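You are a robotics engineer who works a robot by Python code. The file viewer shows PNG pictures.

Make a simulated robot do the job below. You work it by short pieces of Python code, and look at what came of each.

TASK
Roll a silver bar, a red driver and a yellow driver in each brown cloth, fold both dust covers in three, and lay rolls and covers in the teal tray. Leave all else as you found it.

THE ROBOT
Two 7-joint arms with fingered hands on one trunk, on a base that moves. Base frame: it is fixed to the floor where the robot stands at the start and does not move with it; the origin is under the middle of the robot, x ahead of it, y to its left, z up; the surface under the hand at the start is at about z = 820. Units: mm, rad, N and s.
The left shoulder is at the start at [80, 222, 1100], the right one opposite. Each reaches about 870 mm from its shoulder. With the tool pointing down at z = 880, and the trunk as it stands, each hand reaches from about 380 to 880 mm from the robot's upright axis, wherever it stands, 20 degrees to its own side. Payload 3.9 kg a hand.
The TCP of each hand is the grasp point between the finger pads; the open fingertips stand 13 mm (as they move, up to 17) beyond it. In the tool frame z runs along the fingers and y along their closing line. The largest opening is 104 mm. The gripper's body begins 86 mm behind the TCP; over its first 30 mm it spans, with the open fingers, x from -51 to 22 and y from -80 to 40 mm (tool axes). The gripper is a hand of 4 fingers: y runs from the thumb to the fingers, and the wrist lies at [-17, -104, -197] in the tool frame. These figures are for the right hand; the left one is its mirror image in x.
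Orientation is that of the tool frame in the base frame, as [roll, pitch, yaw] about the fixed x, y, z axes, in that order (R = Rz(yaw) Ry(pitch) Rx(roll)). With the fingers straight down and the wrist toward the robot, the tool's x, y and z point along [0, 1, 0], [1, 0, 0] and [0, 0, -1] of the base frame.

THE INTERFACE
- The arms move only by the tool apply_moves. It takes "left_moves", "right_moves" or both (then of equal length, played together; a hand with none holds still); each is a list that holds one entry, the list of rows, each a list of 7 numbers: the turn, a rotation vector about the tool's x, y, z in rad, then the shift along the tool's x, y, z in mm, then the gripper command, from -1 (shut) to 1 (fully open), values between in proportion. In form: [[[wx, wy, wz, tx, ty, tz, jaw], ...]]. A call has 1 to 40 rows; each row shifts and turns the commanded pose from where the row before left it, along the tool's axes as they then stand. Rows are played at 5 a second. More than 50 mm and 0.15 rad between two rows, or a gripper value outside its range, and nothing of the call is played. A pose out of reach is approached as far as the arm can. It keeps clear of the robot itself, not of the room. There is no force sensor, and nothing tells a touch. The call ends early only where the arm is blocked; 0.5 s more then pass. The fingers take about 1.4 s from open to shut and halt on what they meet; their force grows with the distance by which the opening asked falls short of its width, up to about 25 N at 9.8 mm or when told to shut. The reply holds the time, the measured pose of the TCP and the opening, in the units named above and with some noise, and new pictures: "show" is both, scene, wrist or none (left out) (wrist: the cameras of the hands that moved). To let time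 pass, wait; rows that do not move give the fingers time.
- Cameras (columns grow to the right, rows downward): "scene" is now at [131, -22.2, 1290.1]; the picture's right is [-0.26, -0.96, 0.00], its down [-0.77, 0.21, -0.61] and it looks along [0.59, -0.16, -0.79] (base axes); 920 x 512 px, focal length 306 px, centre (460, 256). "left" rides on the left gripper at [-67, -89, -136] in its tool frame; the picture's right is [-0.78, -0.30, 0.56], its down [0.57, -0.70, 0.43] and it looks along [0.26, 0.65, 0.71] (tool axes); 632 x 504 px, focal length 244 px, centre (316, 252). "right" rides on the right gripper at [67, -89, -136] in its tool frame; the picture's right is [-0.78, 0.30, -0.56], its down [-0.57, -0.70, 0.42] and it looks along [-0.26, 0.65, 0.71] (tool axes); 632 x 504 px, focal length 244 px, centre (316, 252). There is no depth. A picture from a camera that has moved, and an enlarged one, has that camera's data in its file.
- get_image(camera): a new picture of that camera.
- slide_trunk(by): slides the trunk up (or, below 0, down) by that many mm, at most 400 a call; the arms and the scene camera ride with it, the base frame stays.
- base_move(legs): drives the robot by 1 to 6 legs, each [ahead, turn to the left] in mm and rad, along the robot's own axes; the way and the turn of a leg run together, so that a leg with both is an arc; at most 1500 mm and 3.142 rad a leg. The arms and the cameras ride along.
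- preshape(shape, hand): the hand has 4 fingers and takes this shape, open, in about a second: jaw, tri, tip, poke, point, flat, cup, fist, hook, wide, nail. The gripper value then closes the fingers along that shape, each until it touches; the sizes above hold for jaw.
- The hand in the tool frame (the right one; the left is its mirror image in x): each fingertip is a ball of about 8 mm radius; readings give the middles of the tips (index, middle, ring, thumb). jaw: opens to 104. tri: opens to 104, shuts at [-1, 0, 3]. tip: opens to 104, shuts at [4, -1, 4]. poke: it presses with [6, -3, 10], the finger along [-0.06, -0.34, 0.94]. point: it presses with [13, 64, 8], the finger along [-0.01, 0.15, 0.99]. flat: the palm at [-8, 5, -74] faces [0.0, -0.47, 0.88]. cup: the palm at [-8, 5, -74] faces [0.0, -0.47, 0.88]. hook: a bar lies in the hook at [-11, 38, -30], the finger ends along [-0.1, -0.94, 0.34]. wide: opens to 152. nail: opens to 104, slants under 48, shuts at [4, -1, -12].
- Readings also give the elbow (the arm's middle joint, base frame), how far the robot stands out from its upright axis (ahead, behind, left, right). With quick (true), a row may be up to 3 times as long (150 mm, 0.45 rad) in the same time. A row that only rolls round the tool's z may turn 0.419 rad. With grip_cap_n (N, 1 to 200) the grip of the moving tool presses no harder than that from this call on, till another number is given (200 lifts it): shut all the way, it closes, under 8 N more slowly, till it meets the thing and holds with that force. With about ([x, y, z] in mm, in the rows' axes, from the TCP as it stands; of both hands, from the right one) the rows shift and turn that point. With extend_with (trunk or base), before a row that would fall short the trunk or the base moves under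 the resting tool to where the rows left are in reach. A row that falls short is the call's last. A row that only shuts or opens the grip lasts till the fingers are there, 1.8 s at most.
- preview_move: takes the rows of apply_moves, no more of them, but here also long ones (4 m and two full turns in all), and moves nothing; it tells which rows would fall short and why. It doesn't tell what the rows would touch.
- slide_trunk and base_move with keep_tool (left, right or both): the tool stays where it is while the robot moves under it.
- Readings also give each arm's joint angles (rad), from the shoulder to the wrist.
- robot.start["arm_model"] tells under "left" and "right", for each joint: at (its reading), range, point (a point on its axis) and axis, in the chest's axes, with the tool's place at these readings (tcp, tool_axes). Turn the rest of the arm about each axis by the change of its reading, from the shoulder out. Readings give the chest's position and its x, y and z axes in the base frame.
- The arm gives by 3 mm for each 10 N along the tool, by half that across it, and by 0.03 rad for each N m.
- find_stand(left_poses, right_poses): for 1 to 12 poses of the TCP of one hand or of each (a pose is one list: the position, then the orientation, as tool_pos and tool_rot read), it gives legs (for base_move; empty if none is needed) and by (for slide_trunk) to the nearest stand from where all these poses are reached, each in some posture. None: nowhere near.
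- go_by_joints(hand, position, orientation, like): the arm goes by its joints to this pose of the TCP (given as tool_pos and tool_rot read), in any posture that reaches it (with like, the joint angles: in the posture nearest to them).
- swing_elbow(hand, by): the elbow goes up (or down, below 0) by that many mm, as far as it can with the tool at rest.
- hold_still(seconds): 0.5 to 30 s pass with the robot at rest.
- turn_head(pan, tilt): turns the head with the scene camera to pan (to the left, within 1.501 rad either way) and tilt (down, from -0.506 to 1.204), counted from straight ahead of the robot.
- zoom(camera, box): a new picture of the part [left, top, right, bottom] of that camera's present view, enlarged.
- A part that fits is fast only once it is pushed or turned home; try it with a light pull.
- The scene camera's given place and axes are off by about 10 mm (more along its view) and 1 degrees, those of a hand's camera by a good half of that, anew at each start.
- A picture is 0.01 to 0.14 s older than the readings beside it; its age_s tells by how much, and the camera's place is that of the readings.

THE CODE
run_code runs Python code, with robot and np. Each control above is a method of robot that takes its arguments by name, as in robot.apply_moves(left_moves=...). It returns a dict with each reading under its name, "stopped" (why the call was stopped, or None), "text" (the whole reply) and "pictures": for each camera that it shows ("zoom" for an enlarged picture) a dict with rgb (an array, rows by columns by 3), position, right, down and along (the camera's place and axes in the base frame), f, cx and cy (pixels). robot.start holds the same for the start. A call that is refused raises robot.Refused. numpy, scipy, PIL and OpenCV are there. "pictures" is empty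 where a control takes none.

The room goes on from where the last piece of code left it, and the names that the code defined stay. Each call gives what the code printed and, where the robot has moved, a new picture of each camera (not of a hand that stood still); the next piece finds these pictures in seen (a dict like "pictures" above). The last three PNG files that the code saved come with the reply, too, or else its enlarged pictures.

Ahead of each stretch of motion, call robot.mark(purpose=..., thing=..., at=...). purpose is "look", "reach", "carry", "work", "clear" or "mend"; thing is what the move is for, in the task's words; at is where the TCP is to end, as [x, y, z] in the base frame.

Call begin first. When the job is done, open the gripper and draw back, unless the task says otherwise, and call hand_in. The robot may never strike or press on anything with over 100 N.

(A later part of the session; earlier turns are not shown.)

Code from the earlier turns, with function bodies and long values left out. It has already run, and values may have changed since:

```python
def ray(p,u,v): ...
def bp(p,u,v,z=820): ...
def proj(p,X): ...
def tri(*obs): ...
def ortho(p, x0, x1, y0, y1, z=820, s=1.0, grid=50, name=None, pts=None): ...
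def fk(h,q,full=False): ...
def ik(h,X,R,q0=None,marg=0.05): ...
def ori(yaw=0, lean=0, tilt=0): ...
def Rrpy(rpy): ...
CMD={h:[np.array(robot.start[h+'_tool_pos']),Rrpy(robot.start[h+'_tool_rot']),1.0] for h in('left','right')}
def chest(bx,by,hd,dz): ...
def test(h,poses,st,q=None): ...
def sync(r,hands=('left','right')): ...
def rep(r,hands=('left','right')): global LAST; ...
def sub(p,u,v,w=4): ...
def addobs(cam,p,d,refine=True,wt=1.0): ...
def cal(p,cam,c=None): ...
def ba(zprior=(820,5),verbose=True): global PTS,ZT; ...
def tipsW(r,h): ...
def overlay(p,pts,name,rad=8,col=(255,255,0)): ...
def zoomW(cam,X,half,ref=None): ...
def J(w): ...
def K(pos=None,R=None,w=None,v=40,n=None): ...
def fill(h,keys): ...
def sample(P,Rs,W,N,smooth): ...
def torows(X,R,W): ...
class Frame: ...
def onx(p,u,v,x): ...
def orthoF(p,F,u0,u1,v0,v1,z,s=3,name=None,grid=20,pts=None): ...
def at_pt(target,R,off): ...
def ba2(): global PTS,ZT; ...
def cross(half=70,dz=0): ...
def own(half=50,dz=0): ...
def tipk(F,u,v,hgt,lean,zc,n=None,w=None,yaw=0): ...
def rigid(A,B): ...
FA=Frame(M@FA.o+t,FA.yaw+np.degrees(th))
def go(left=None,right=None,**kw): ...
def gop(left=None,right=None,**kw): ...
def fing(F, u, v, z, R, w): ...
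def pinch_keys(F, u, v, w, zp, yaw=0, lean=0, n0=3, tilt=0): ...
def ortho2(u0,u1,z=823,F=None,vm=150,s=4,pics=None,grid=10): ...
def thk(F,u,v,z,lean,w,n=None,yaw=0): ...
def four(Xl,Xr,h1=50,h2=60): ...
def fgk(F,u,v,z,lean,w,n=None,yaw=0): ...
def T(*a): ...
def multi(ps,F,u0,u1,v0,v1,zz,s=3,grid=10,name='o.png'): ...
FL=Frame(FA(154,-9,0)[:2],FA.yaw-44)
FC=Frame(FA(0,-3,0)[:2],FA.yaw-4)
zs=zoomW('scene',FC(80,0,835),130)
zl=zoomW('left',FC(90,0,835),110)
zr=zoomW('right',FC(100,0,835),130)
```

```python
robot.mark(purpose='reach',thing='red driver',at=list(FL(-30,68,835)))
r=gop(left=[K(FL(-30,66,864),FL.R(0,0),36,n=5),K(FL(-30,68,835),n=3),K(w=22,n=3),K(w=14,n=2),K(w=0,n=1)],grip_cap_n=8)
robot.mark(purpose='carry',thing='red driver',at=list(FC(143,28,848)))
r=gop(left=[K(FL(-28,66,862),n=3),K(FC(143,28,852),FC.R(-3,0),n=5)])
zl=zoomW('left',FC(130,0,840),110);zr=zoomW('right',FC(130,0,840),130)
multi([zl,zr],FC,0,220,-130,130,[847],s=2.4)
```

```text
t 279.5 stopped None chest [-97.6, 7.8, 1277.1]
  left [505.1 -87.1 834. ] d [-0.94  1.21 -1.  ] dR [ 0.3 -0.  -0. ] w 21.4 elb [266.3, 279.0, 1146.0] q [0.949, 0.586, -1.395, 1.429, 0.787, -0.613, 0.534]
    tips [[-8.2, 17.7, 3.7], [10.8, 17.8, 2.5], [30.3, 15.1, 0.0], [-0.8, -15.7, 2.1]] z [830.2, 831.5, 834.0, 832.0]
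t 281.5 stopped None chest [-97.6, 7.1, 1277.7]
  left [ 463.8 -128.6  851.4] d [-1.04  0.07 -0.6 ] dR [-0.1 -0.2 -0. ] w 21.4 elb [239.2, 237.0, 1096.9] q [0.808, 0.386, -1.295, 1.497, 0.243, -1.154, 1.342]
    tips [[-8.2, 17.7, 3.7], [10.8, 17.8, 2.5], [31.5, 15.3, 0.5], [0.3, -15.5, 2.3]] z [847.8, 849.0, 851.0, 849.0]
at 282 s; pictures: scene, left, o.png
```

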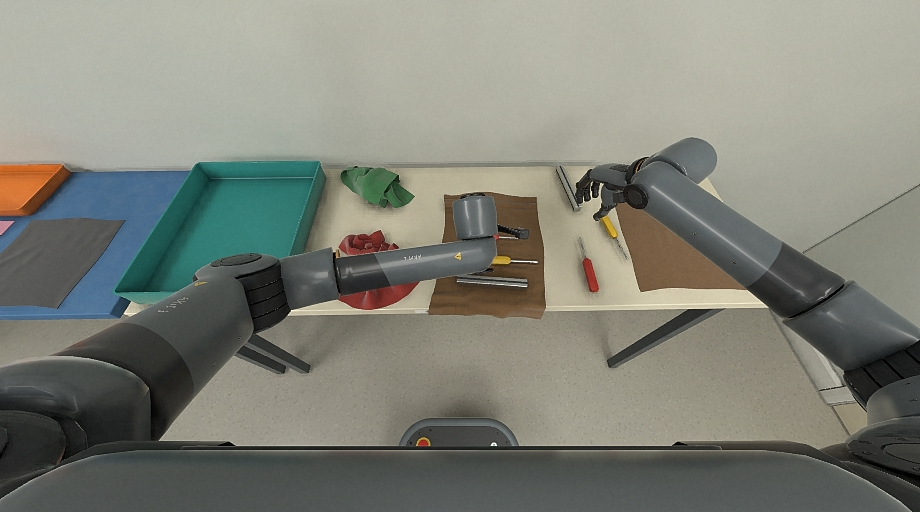

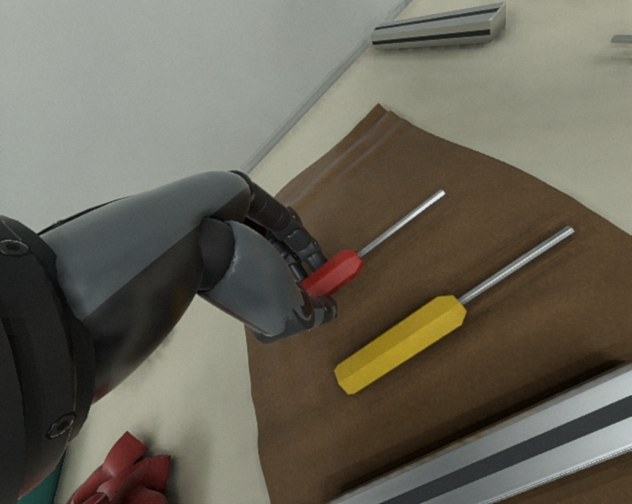

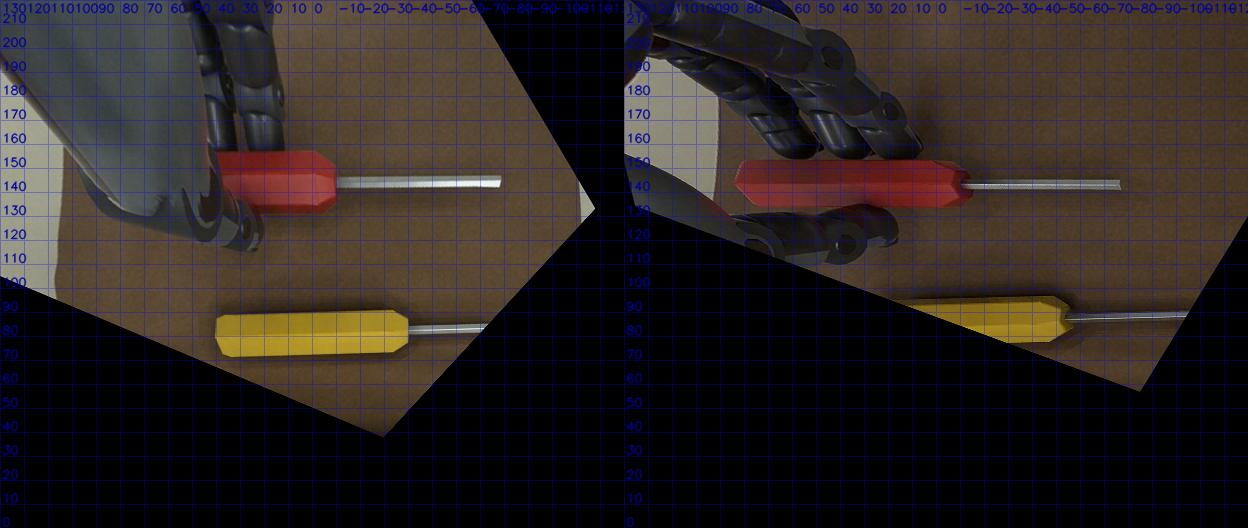

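```python
robot.mark(purpose='carry',thing='red driver',at=list(FC(146,27,835.5)))
r=gop(left=[K(FC(146,27,835.5),n=3),K(w=31,n=2)],quiet=True)
robot.mark(purpose='reach',thing='yellow driver',at=list(FC(88,2,836)))
r=gop(left=[K(FC(145,26,866),n=2),K(FC(89,2,862),FC.R(0,2),32,n=3),K(FC(88,2,836),n=3),K(w=22,n=2),K(w=14,n=2),K(w=0,n=1)],grip_cap_n=8)
robot.mark(purpose='carry',thing='yellow driver',at=list(FC(86,32,836)))
r=gop(left=[K(FC(88,12,843),n=2),K(FC(87,28,842),FC.R(-2,2),n=2),K(FC(86,32,836.5),n=2),K(w=31,n=2),K(FC(88,32,868),n=2),fgk(FC,174,28,862,22,44,4)])
zl=zoomW('left',FC(110,0,835),120);zr=zoomW('right',FC(110,0,835),130)
multi([zl,zr],FC,0,220,-130,130,[831],s=2.4)
```

```text
t 288.0 stopped None chest [-97.6, 7.7, 1277.1]
  left [ 404.3 -141.6  835.5] d [-1.29  0.89 -0.5 ] dR [-0.  -0.2 -0.2] w 17.0 elb [224.0, 231.1, 1078.9] q [0.75, 0.34, -1.349, 1.571, 0.18, -1.278, 1.454]
    tips [[-7.5, 17.3, 3.5], [10.9, 16.0, 3.9], [31.0, 14.5, 0.7], [0.0, -15.5, 2.8]] z [831.5, 831.1, 834.3, 833.2]
t 292.1 stopped None chest [-97.9, 7.8, 1276.9]
  left [ 467.6 -128.4  876.5] d [-1.82  1.25 -0.45] dR [ 0.2  0.3 -0. ] w 42.1 elb [263.0, 188.0, 1128.0] q [0.967, 0.26, -1.131, 1.272, 0.754, -1.367, 1.07]
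    tips [[-8.9, 29.1, 4.3], [11.2, 29.8, 3.9], [32.1, 30.0, 0.3], [0.3, -29.8, 3.2]] z [861.4, 861.6, 864.9, 884.9]
at 292 s; pictures: scene, left, o.png
```

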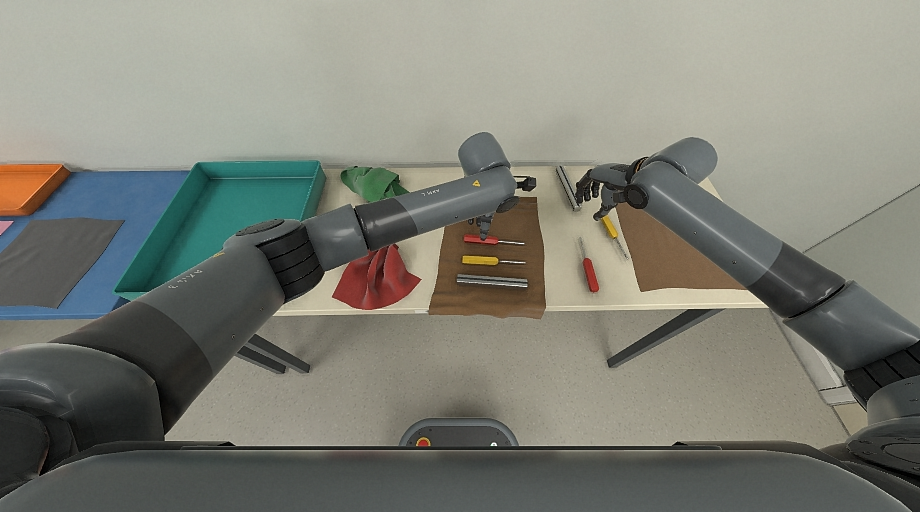

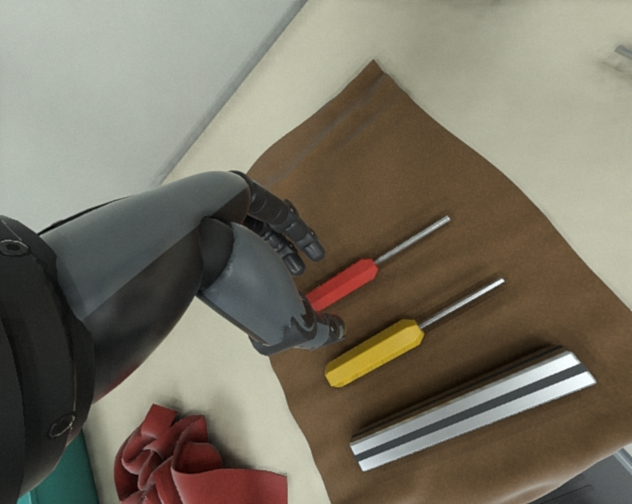

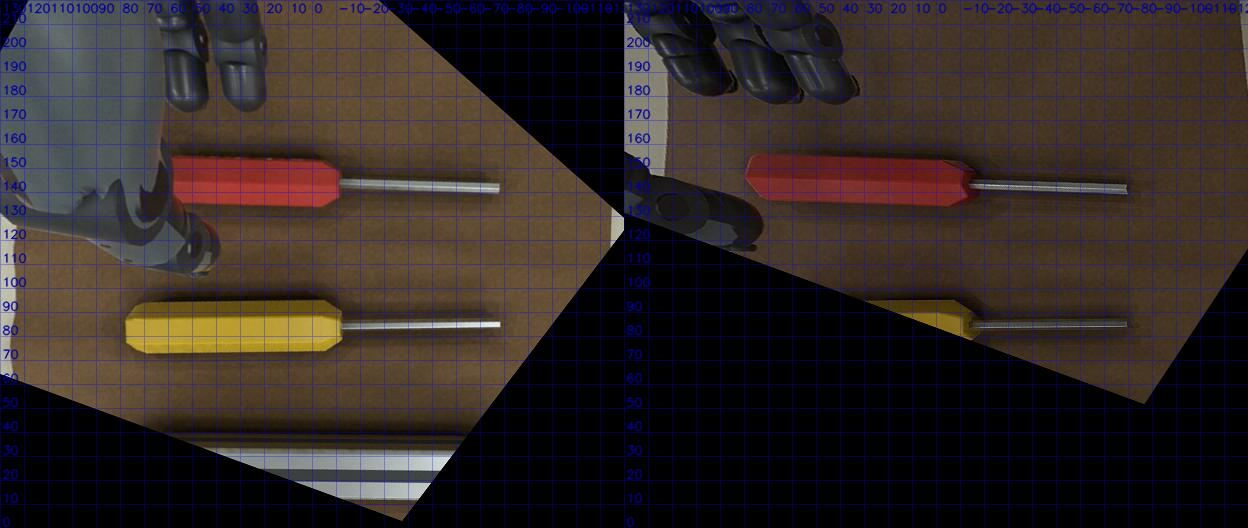

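```python
robot.mark(purpose='work',thing='red driver',at=list(fgk(FC,119,28,830,22,44)['pos']))
r=gop(left=[fgk(FC,172,28,830,22,44,3),fgk(FC,128,28,830,22,44,6),fgk(FC,119,28,830,22,44,3),fgk(FC,128,30,845,21,44,1),fgk(FC,120,40,875,16,44,2)],quiet=True)
robot.mark(purpose='reach',thing='brown cloth',at=list(FA(-76,102,846)))
Lk=[K(FA(10,95,890),FA.R(0,-12),50,n=4),K(FA(-78,103,846),FA.R(0,-36),58,n=4)]
Rk=[K(FA(30,-150,900),FA.R(8,-16),50,n=4),K(FA(-78,-98,849),FA.R(0,-36),58,n=4)]
r=gop(left=Lk,right=Rk)
z=zoomW('scene',FA(130,0,822),220)
orthoF(z,FA,-90,350,-170,170,822,s=2.2,name='s.png')
for h in('left','right'): print(FA.inv(cal(robot.get_image(camera=h)['pictures'][h],h)['position']))
ortho2(-130,10,z=822,vm=160,s=4)
```

```text
t 298.5 stopped None chest [-98.6, 8.4, 1277.4]
  left [255.5  -8.6 845.8] d [-1.5   1.29 -0.2 ] dR [ 0.1 -0.1  0.2] w 57.7 elb [126.2, 355.1, 1050.1] q [0.363, 0.674, -1.742, 1.885, -0.986, -1.587, 1.998]
    tips [[-10.3, 35.7, 4.4], [11.2, 36.1, 3.4], [33.1, 35.7, 1.4], [-0.7, -37.8, 2.6]] z [863.2, 864.3, 865.8, 821.4]
  right [ 228.2 -208.4  849.6] d [-0.24  0.45  0.6 ] dR [ 0.1 -0.4  0. ] w 56.6 elb [-256.9, -328.1, 1085.1] q [-0.719, 0.593, -0.536, 1.986, -1.754, -0.527, 2.079]
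    tips [[10.6, 36.1, 4.0], [-10.9, 35.8, 3.7], [-32.9, 36.9, 0.0], [-0.5, -38.6, 3.4]] z [867.8, 867.9, 871.4, 823.9]
[-238.1    41.89  899.98]
[-234.01  -28.87  908.87]
at 299 s; pictures: scene, right, left, a.png, b.png, o.png
```

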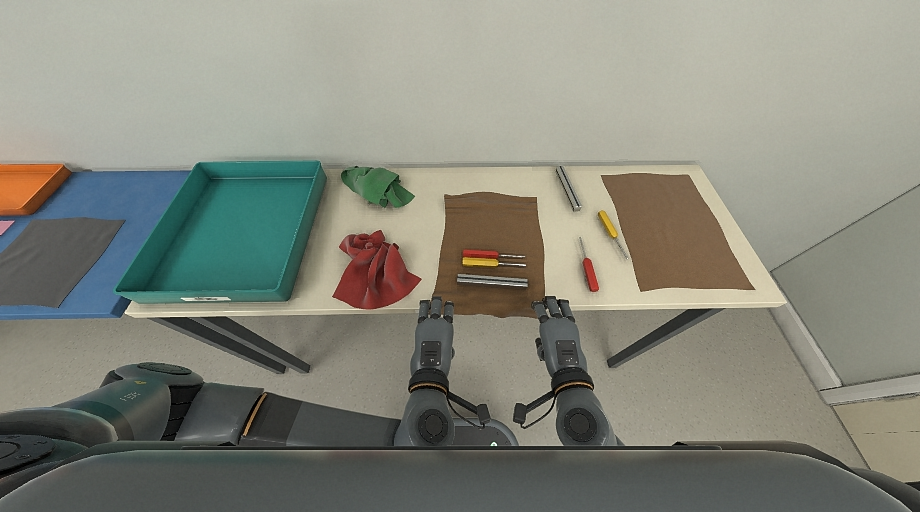

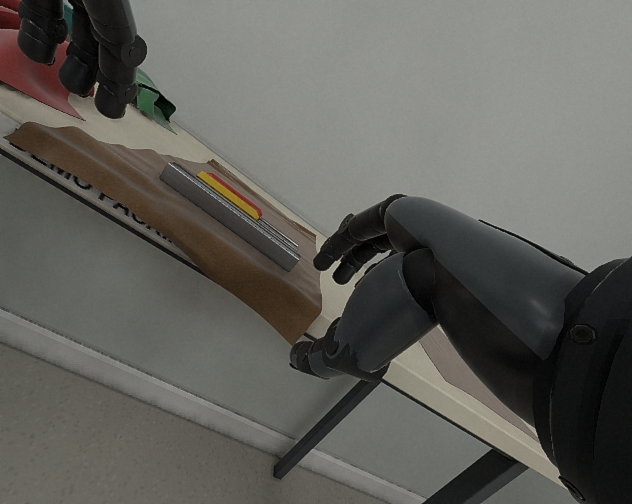

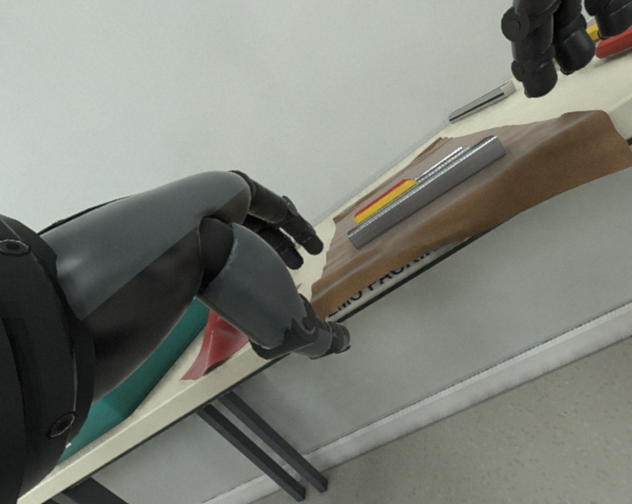

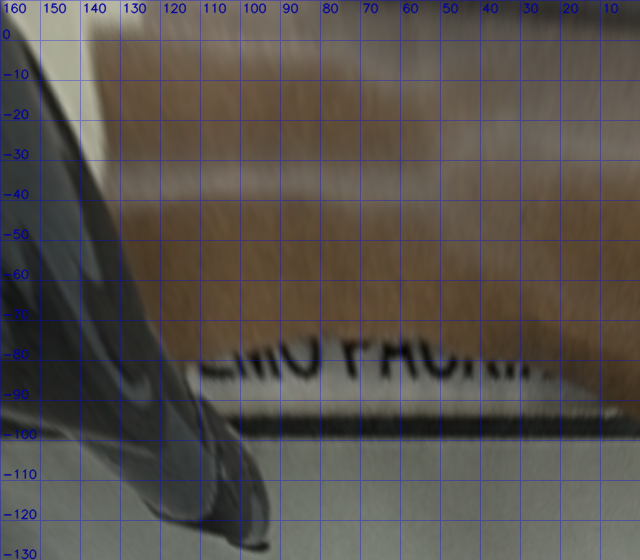

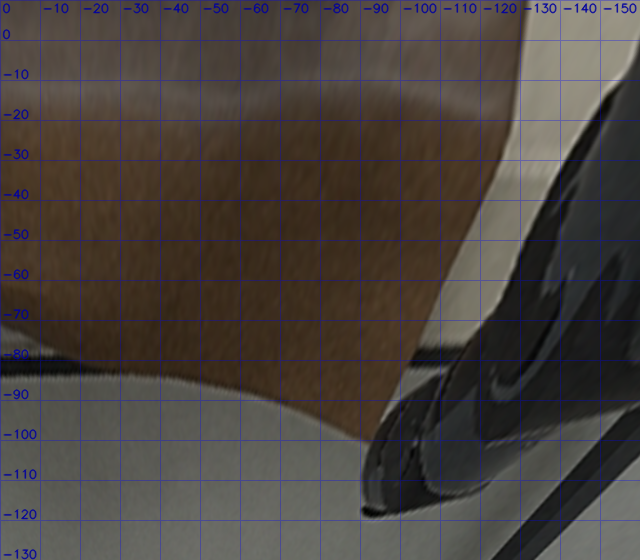

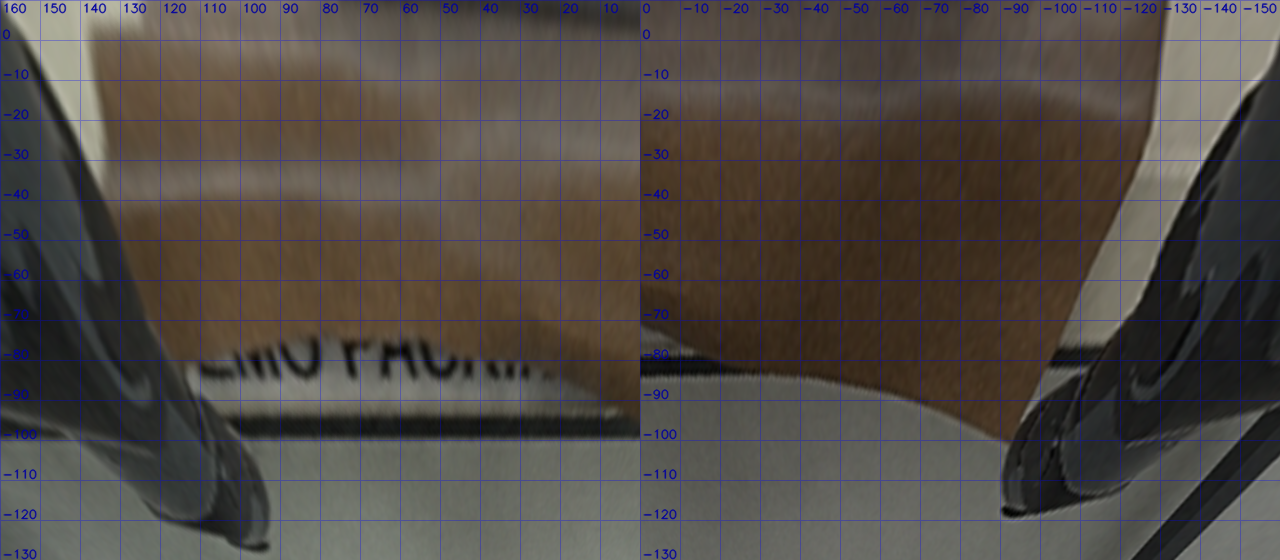

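```python
robot.mark(purpose='reach',thing='brown cloth',at=list(thk(FA,-47,107,790,-40,60)['pos']))
Lk=[fgk(FA,-17,107,838,-40,56,3),fgk(FA,-17,107,823.5,-40,56,2),fgk(FA,-25,107,823.5,-40,56,3),fgk(FA,-26,107,840,-40,60,2),thk(FA,-47,107,790,-40,60,4)]
Rk=[fgk(FA,-20,-100,846,-42,62,3),fgk(FA,-20,-100,828,-42,62,2),fgk(FA,-6,-100,828,-42,62,3),fgk(FA,-4,-100,843,-44,62,2),thk(FA,-43,-100,790,-46,62,4)]
r=gop(left=Lk,right=Rk,smooth=False)
four(FA(-40,105,815),FA(-40,-98,815))
orthoF(zoomW('scene',FA(-15,0,815),110),FA,-90,70,-200,200,822,s=3.5,name='s.png',grid=10)
```

```text
t 302.0 stopped None chest [-97.9, 8.2, 1277.0]
  left [314.7 -12.8 816.5] d [-1.22  1.5  -0.87] dR [ 0.1  0.1 -0.2] w 60.0 elb [140.9, 341.1, 1050.1] q [0.414, 0.635, -1.689, 1.688, -0.986, -1.471, 2.108]
    tips [[-9.2, 36.6, 3.7], [11.5, 37.8, 3.8], [33.0, 38.3, 0.9], [0.2, -39.2, 3.2]] z [837.1, 837.8, 840.4, 788.9]
  right [ 289.  -218.9  821.6] d [0.83 0.54 0.74] dR [0.2 0.2 0. ] w 61.9 elb [-190.1, -348.7, 1047.0] q [-0.454, 0.599, -0.604, 1.716, -1.92, -0.672, 2.36]
    tips [[10.3, 38.0, 4.0], [-10.7, 38.9, 4.2], [-33.6, 38.1, 0.1], [-1.2, -40.0, 2.8]] z [846.1, 846.5, 848.7, 791.0]
at 302 s; pictures: scene, right, left, x.png, s.png
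```

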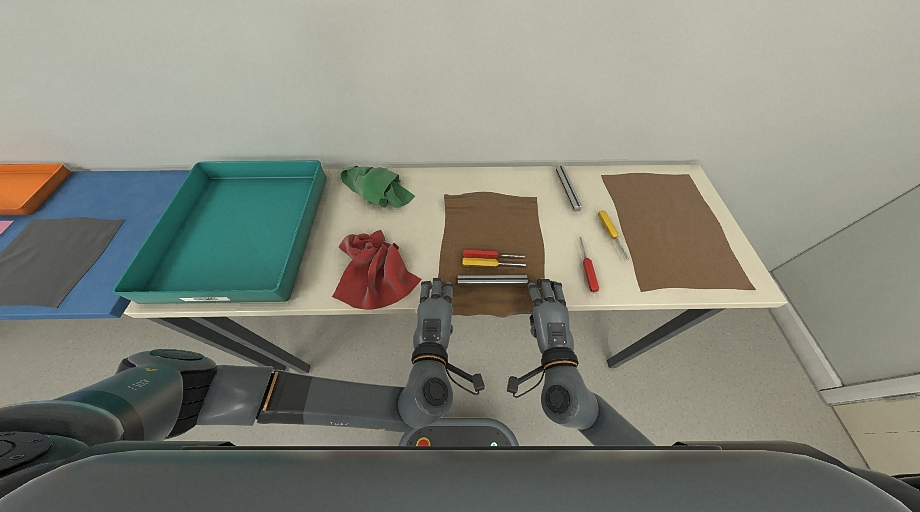

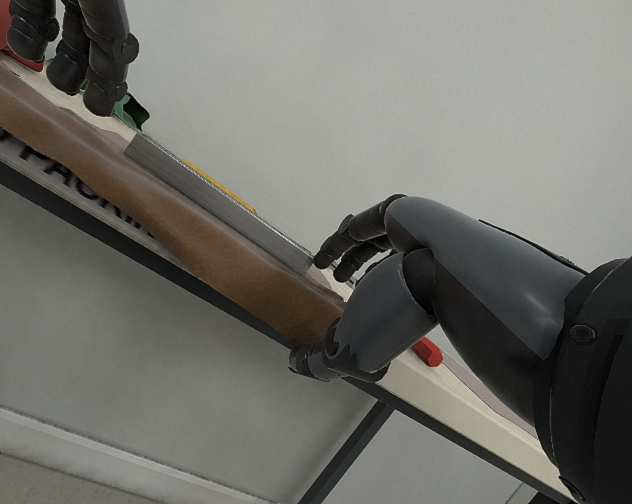

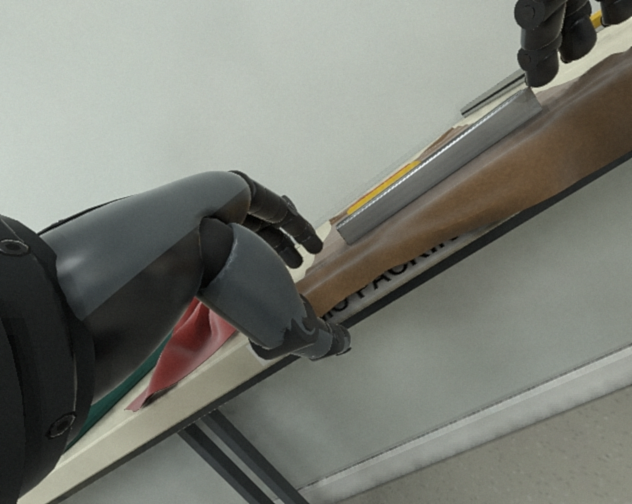

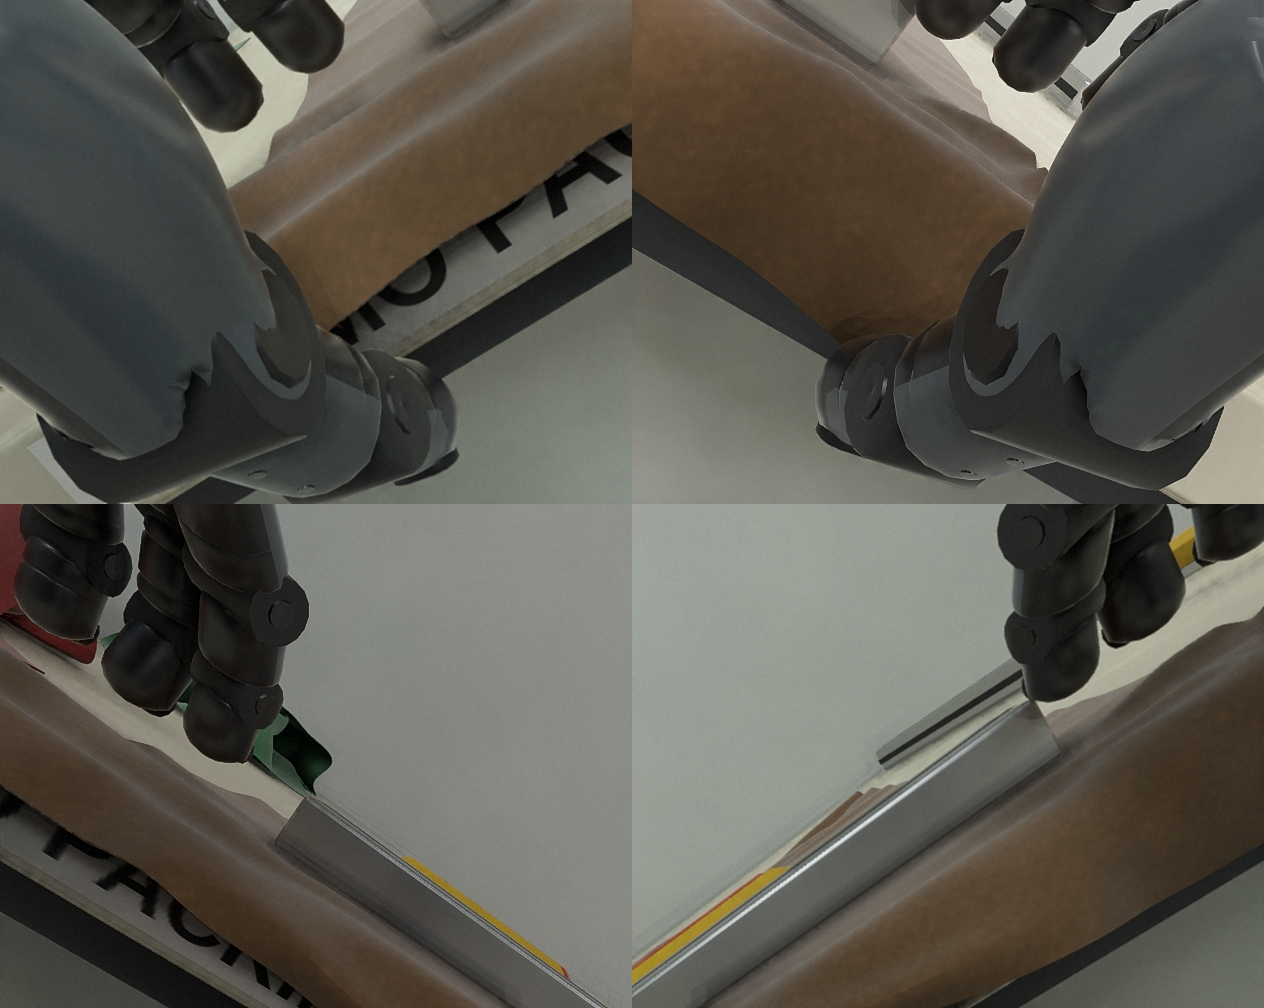

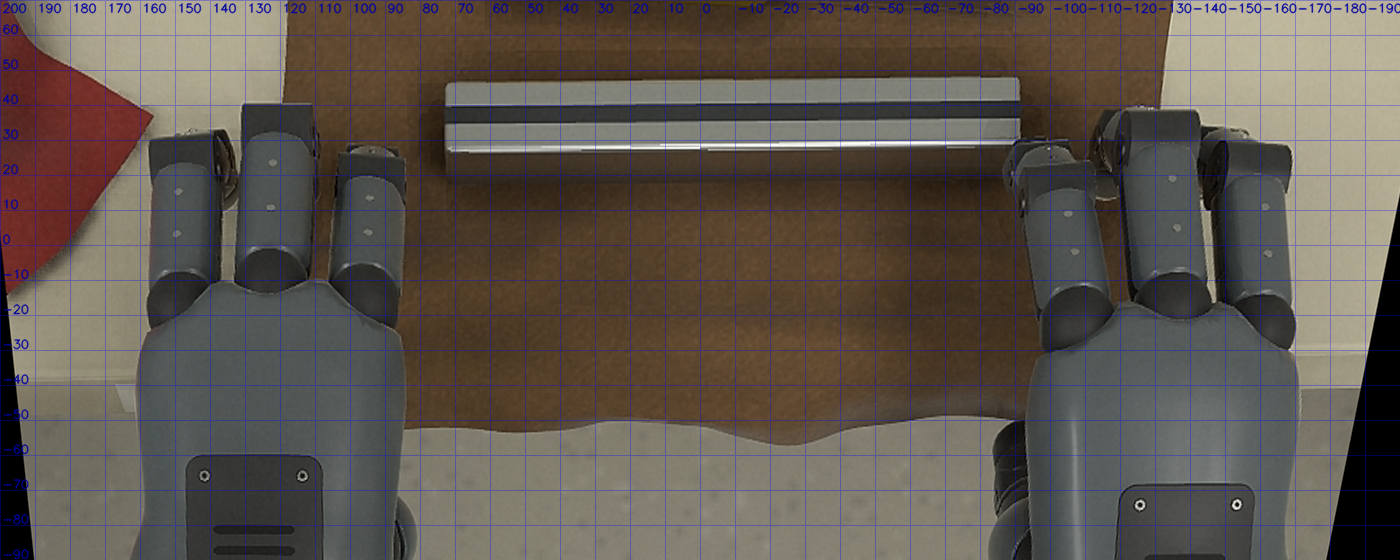

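```python
robot.mark(purpose='reach',thing='brown cloth',at=list(thk(FA,-42,107,824,-28,26)['pos']))
Rk=[thk(FA,-45,-104,779,-47,70,2),thk(FA,-31,-105,780,-47,70,2),thk(FA,-34,-105,788,-46,66,2),thk(FA,-45,-104,795,-44,60,2),thk(FA,-49,-103,815,-36,42,4),thk(FA,-43,-102,830,-28,26,3)]
Lk=[K(n=8),thk(FA,-46.5,107,812,-36,42,4),thk(FA,-42,107,824,-28,26,3)]
r=gop(left=Lk,right=Rk)
four(FA(-36,105,832),FA(-36,-100,832))
```

```text
t 305.7 stopped None chest [-97.8, 8.3, 1276.7]
  left [309.7 -12.5 836.9] d [-1.34  1.1  -0.08] dR [-0.1  0.2 -0.2] w 25.5 elb [148.0, 359.1, 1063.9] q [0.435, 0.716, -1.632, 1.913, -0.75, -1.426, 1.936]
    tips [[-9.0, 21.2, 4.1], [10.8, 21.2, 3.6], [31.5, 21.1, 1.2], [0.2, -22.0, 3.0]] z [843.2, 843.6, 845.6, 824.0]
  right [ 281.3 -220.   844.2] d [0.95 0.34 1.22] dR [-0.  -0.1 -0. ] w 27.4 elb [-232.0, -273.9, 1044.1] q [-0.635, 0.358, -0.487, 1.991, -1.131, -0.403, 1.316]
    tips [[8.8, 20.5, 2.7], [-10.2, 20.1, 3.4], [-30.5, 17.8, -0.1], [0.1, -19.9, 1.5]] z [851.5, 850.7, 852.7, 833.5]
at 306 s; pictures: scene, right, left, x.png
```

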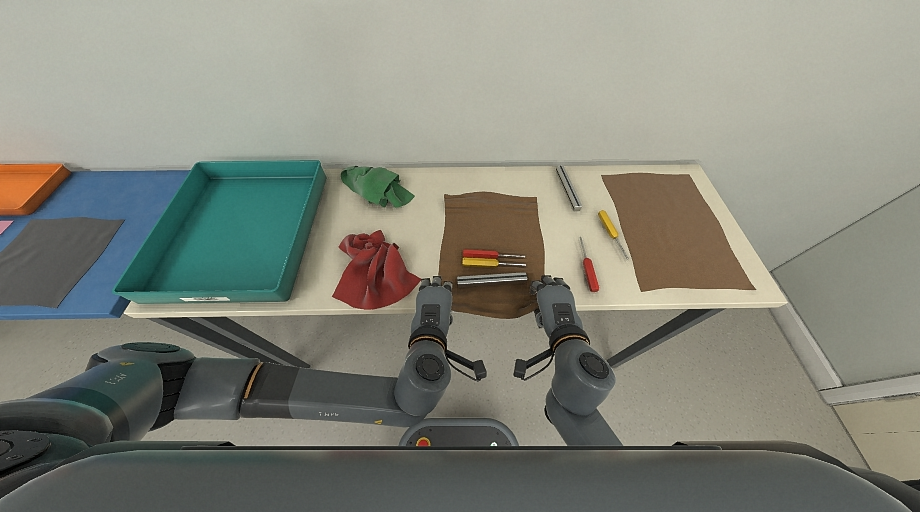

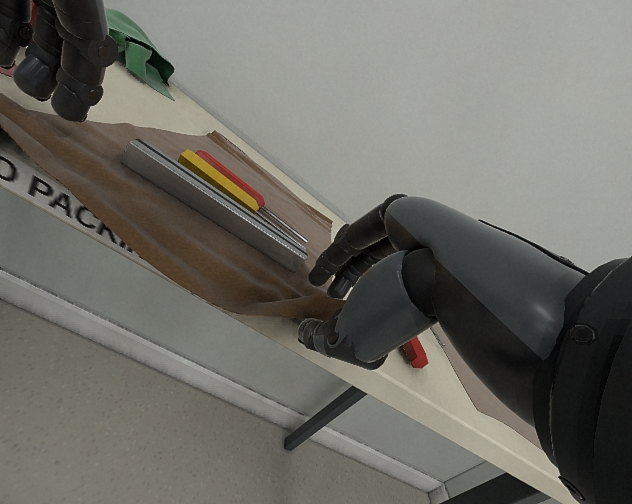

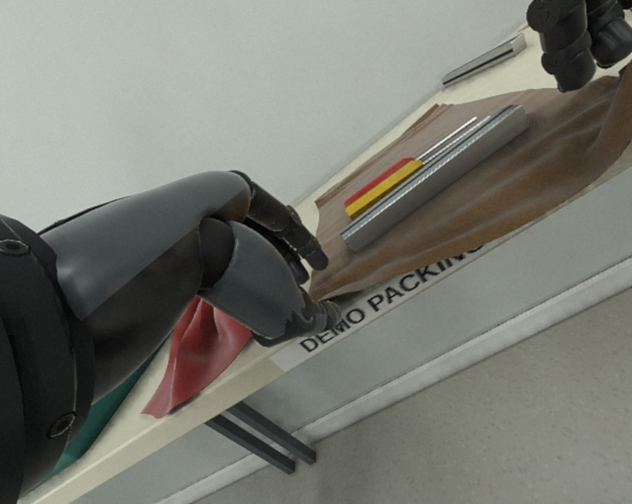

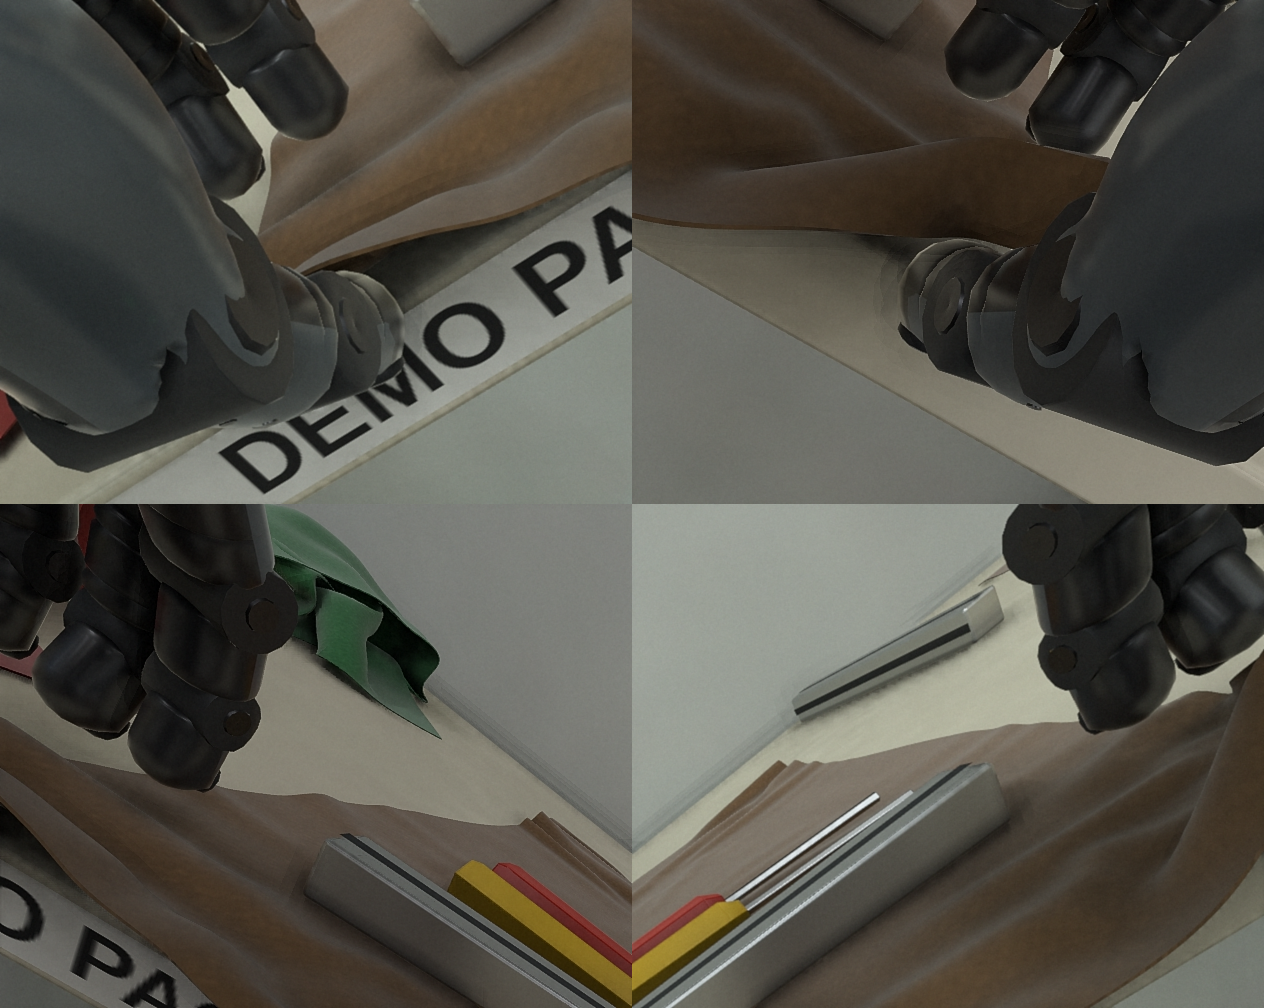

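```python
Lk=[thk(FA,-38,107,828,-26,12,3),thk(FA,-37,107,829,-24,2,3),K(w=0,n=1)]
Rk=[thk(FA,-48,-102,835,-26,12,3),thk(FA,-47,-102,836,-24,2,3),K(w=0,n=1)]
r=gop(left=Lk,right=Rk,grip_cap_n=15,quiet=True)
robot.mark(purpose='work',thing='brown cloth',at=list(FA(-12,106,868)))
r=gop(left=[K(FA(-12,106,866),FA.R(0,-12),n=4)],right=[K(FA(-20,-103,872),FA.R(0,-12),n=4)])
four(FA(-10,105,860),FA(-18,-100,863),45,80)
```

```text
t 310.2 stopped None chest [-97.2, 7.9, 1276.7]
  left [322.8 -14.8 865.1] d [ 0.04  1.49 -0.9 ] dR [ 0.2  0.1 -0.1] w 0.0 elb [168.1, 364.0, 1082.9] q [0.501, 0.764, -1.489, 2.11, -0.318, -1.422, 1.702]
    tips [[-7.4, 4.1, 5.4], [10.2, 1.5, 4.5], [28.7, 0.6, 1.2], [0.9, -8.1, 3.6]] z [860.6, 861.0, 864.1, 859.9]
  right [ 286.3 -221.   873.1] d [1.16 1.04 1.1 ] dR [ 0.2 -0.2 -0.2] w 0.0 elb [-181.0, -342.9, 1038.9] q [-0.421, 0.567, -0.616, 2.241, -0.436, -0.93, 0.897]
    tips [[7.3, 3.1, 3.6], [-11.5, 2.4, 4.2], [-29.0, -0.5, 1.5], [-1.5, -8.2, 5.0]] z [870.3, 869.5, 871.4, 866.5]
at 310 s; pictures: scene, right, left, x.png
```

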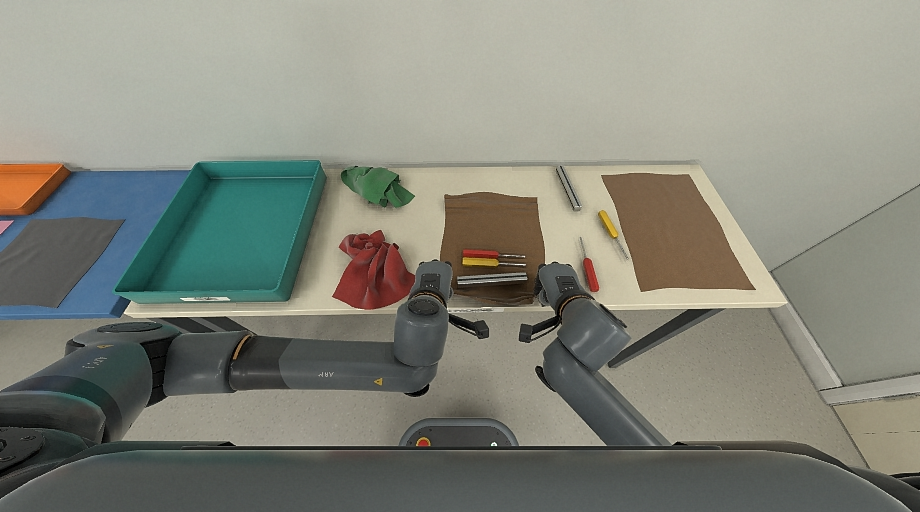

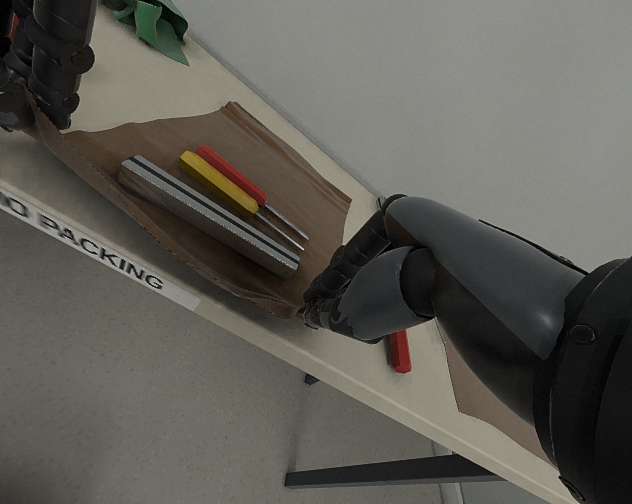

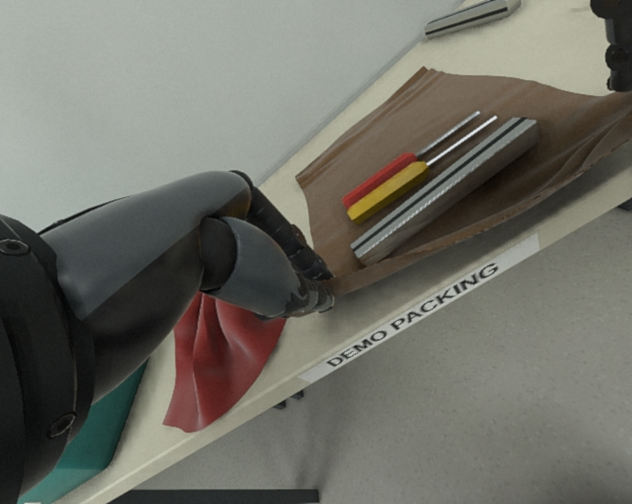

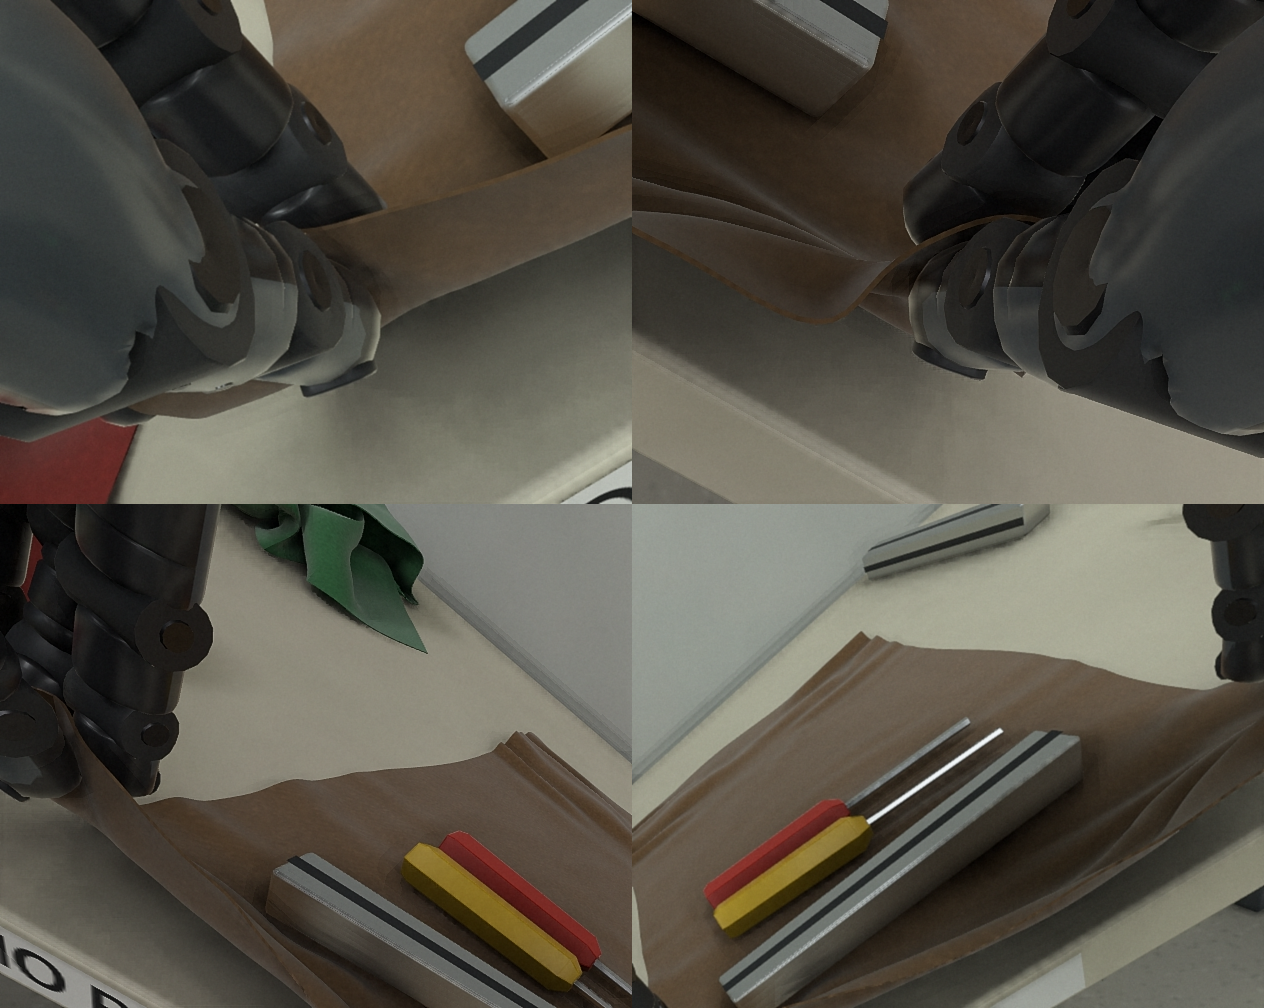

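```python
robot.mark(purpose='work',thing='brown cloth',at=list(FA(88,104,852)))
r=gop(left=[K(FA(14,107,886),FA.R(0,4),n=3),K(FA(55,106,878),FA.R(0,22),n=3),K(FA(88,104,853),FA.R(0,38),n=4)],
      right=[K(FA(8,-108,898),FA.R(0,4),n=3),K(FA(52,-110,890),FA.R(0,22),n=3),K(FA(84,-112,860),FA.R(0,38),n=4)])
cross(100,-15)
z=zoomW('scene',FA(100,0,822),150)
orthoF(z,FA,-10,200,-170,170,843,s=3,name='s.png')
```

```text
t 312.9 stopped None chest [-98.3, 8.3, 1276.9]
  left [420.4 -31.4 852.6] d [-1.06  1.08 -0.4 ] dR [ 0.   0.  -0.1] w 0.0 elb [256.8, 261.0, 1124.0] q [0.869, 0.492, -1.114, 1.463, 1.011, -1.477, 1.047]
    tips [[-7.4, 4.1, 5.4], [10.2, 1.5, 4.5], [28.7, 0.6, 1.2], [1.2, -6.9, 4.4]] z [845.8, 848.1, 851.3, 853.4]
  right [ 387.2 -244.4  861.9] d [0.39 1.32 1.9 ] dR [ 0.3  0.  -0.2] w 0.0 elb [81.1, -333.1, 1044.9] q [0.438, 0.403, -0.461, 1.557, 0.576, -1.768, 0.559]
    tips [[7.3, 3.1, 3.6], [-11.8, 2.3, 5.3], [-29.0, -0.5, 1.5], [-1.3, -7.1, 4.0]] z [857.2, 856.3, 860.9, 863.1]
at 313 s; pictures: scene, right, left, x.png, s.png
```

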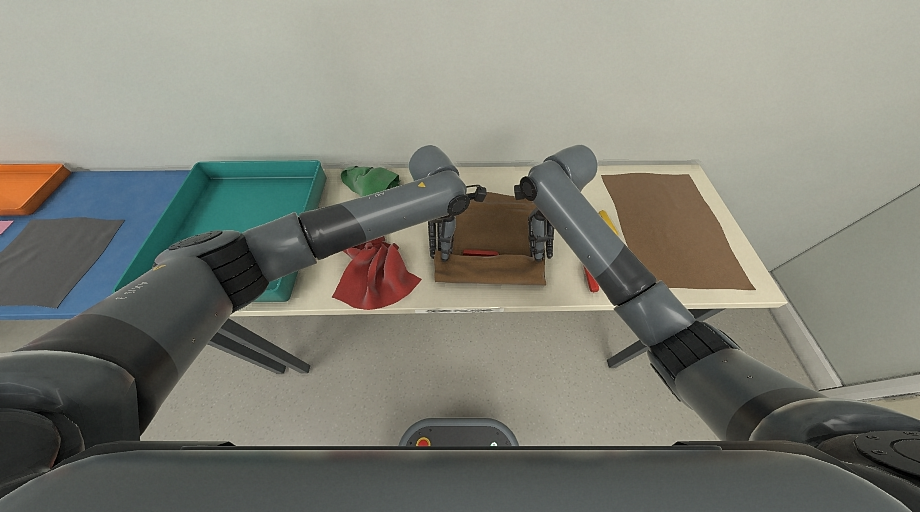

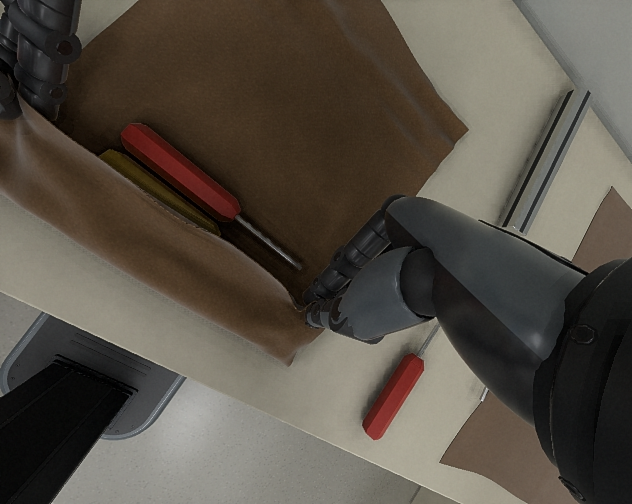

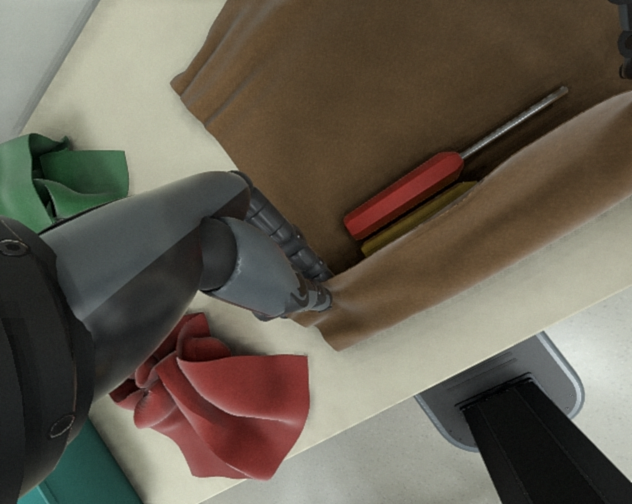

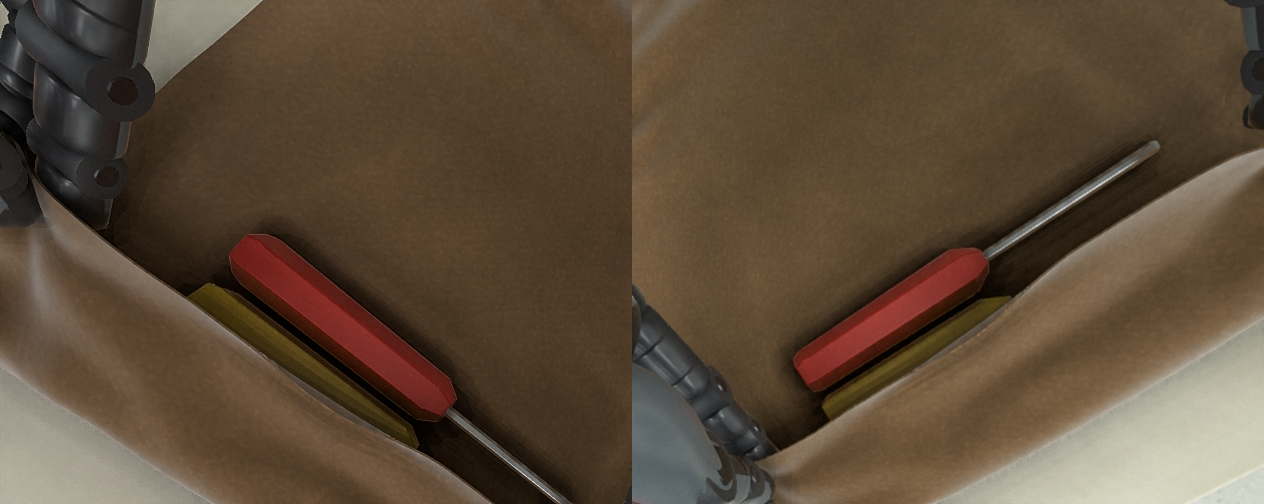

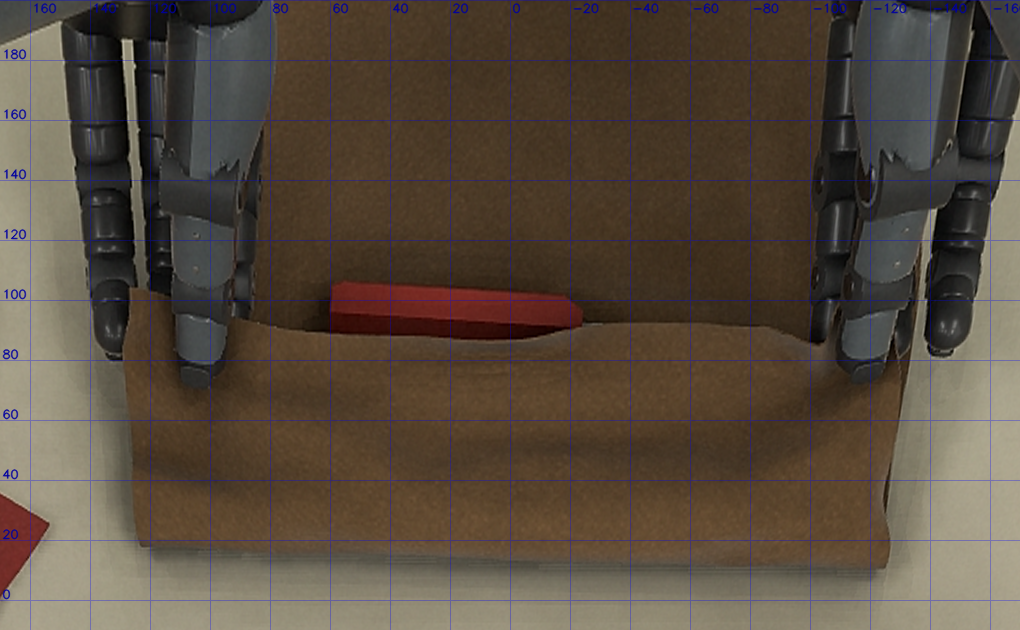

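```python
robot.mark(purpose='work',thing='brown cloth',at=list(FA(102,103,849)))
r=gop(left=[K(FA(103,103,849),FA.R(0,40),n=3)],right=[K(FA(97,-113,855),FA.R(0,40),n=3)],quiet=True)
robot.mark(purpose='reach',thing='brown cloth',at=list(FA(268,90,856)))
r=gop(left=[K(FA(106,103,852),w=14,n=2),K(FA(130,103,857),FA.R(0,36),20,n=2),K(FA(200,97,880),FA.R(0,17),34,n=3),K(FA(268,90,858),FA.R(-4,1.4),42,n=3)],
      right=[K(FA(100,-113,858),w=14,n=2),K(FA(124,-114,863),FA.R(0,36),20,n=2),K(FA(194,-117,885),FA.R(0,17),34,n=3),K(FA(258,-120,863),FA.R(-4,0.2),42,n=3)])
ortho2(170,340,z=822,vm=160,s=4)
z=zoomW('scene',FA(100,0,822),150)
orthoF(z,FA,-10,200,-170,170,843,s=3,name='s.png')
```

```text
t 317.1 stopped None chest [-97.9, 8.2, 1277.1]
  left [596.8 -70.9 857.1] d [-0.84  1.02 -0.9 ] dR [ 0.5  0.2 -0.3] w 41.6 elb [269.1, 213.0, 1135.0] q [0.979, 0.356, -1.234, 1.073, 0.534, -0.922, 1.091]
    tips [[-8.7, 27.7, 4.1], [10.9, 28.8, 3.4], [32.5, 29.4, 0.9], [0.2, -28.8, 2.8]] z [852.1, 852.9, 855.6, 855.2]
  right [ 558.9 -278.1  864. ] d [0.99 0.26 1.  ] dR [ 0.2 -0.  -0. ] w 41.4 elb [109.2, -323.0, 1056.8] q [0.539, 0.374, -0.515, 1.285, 0.208, -1.056, 0.665]
    tips [[9.3, 29.4, 4.3], [-11.3, 29.1, 3.9], [-32.1, 29.0, 0.6], [0.1, -29.4, 2.6]] z [859.6, 860.0, 863.2, 861.5]
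at 317 s; pictures: scene, right, left, b.png, o.png, s.png
```

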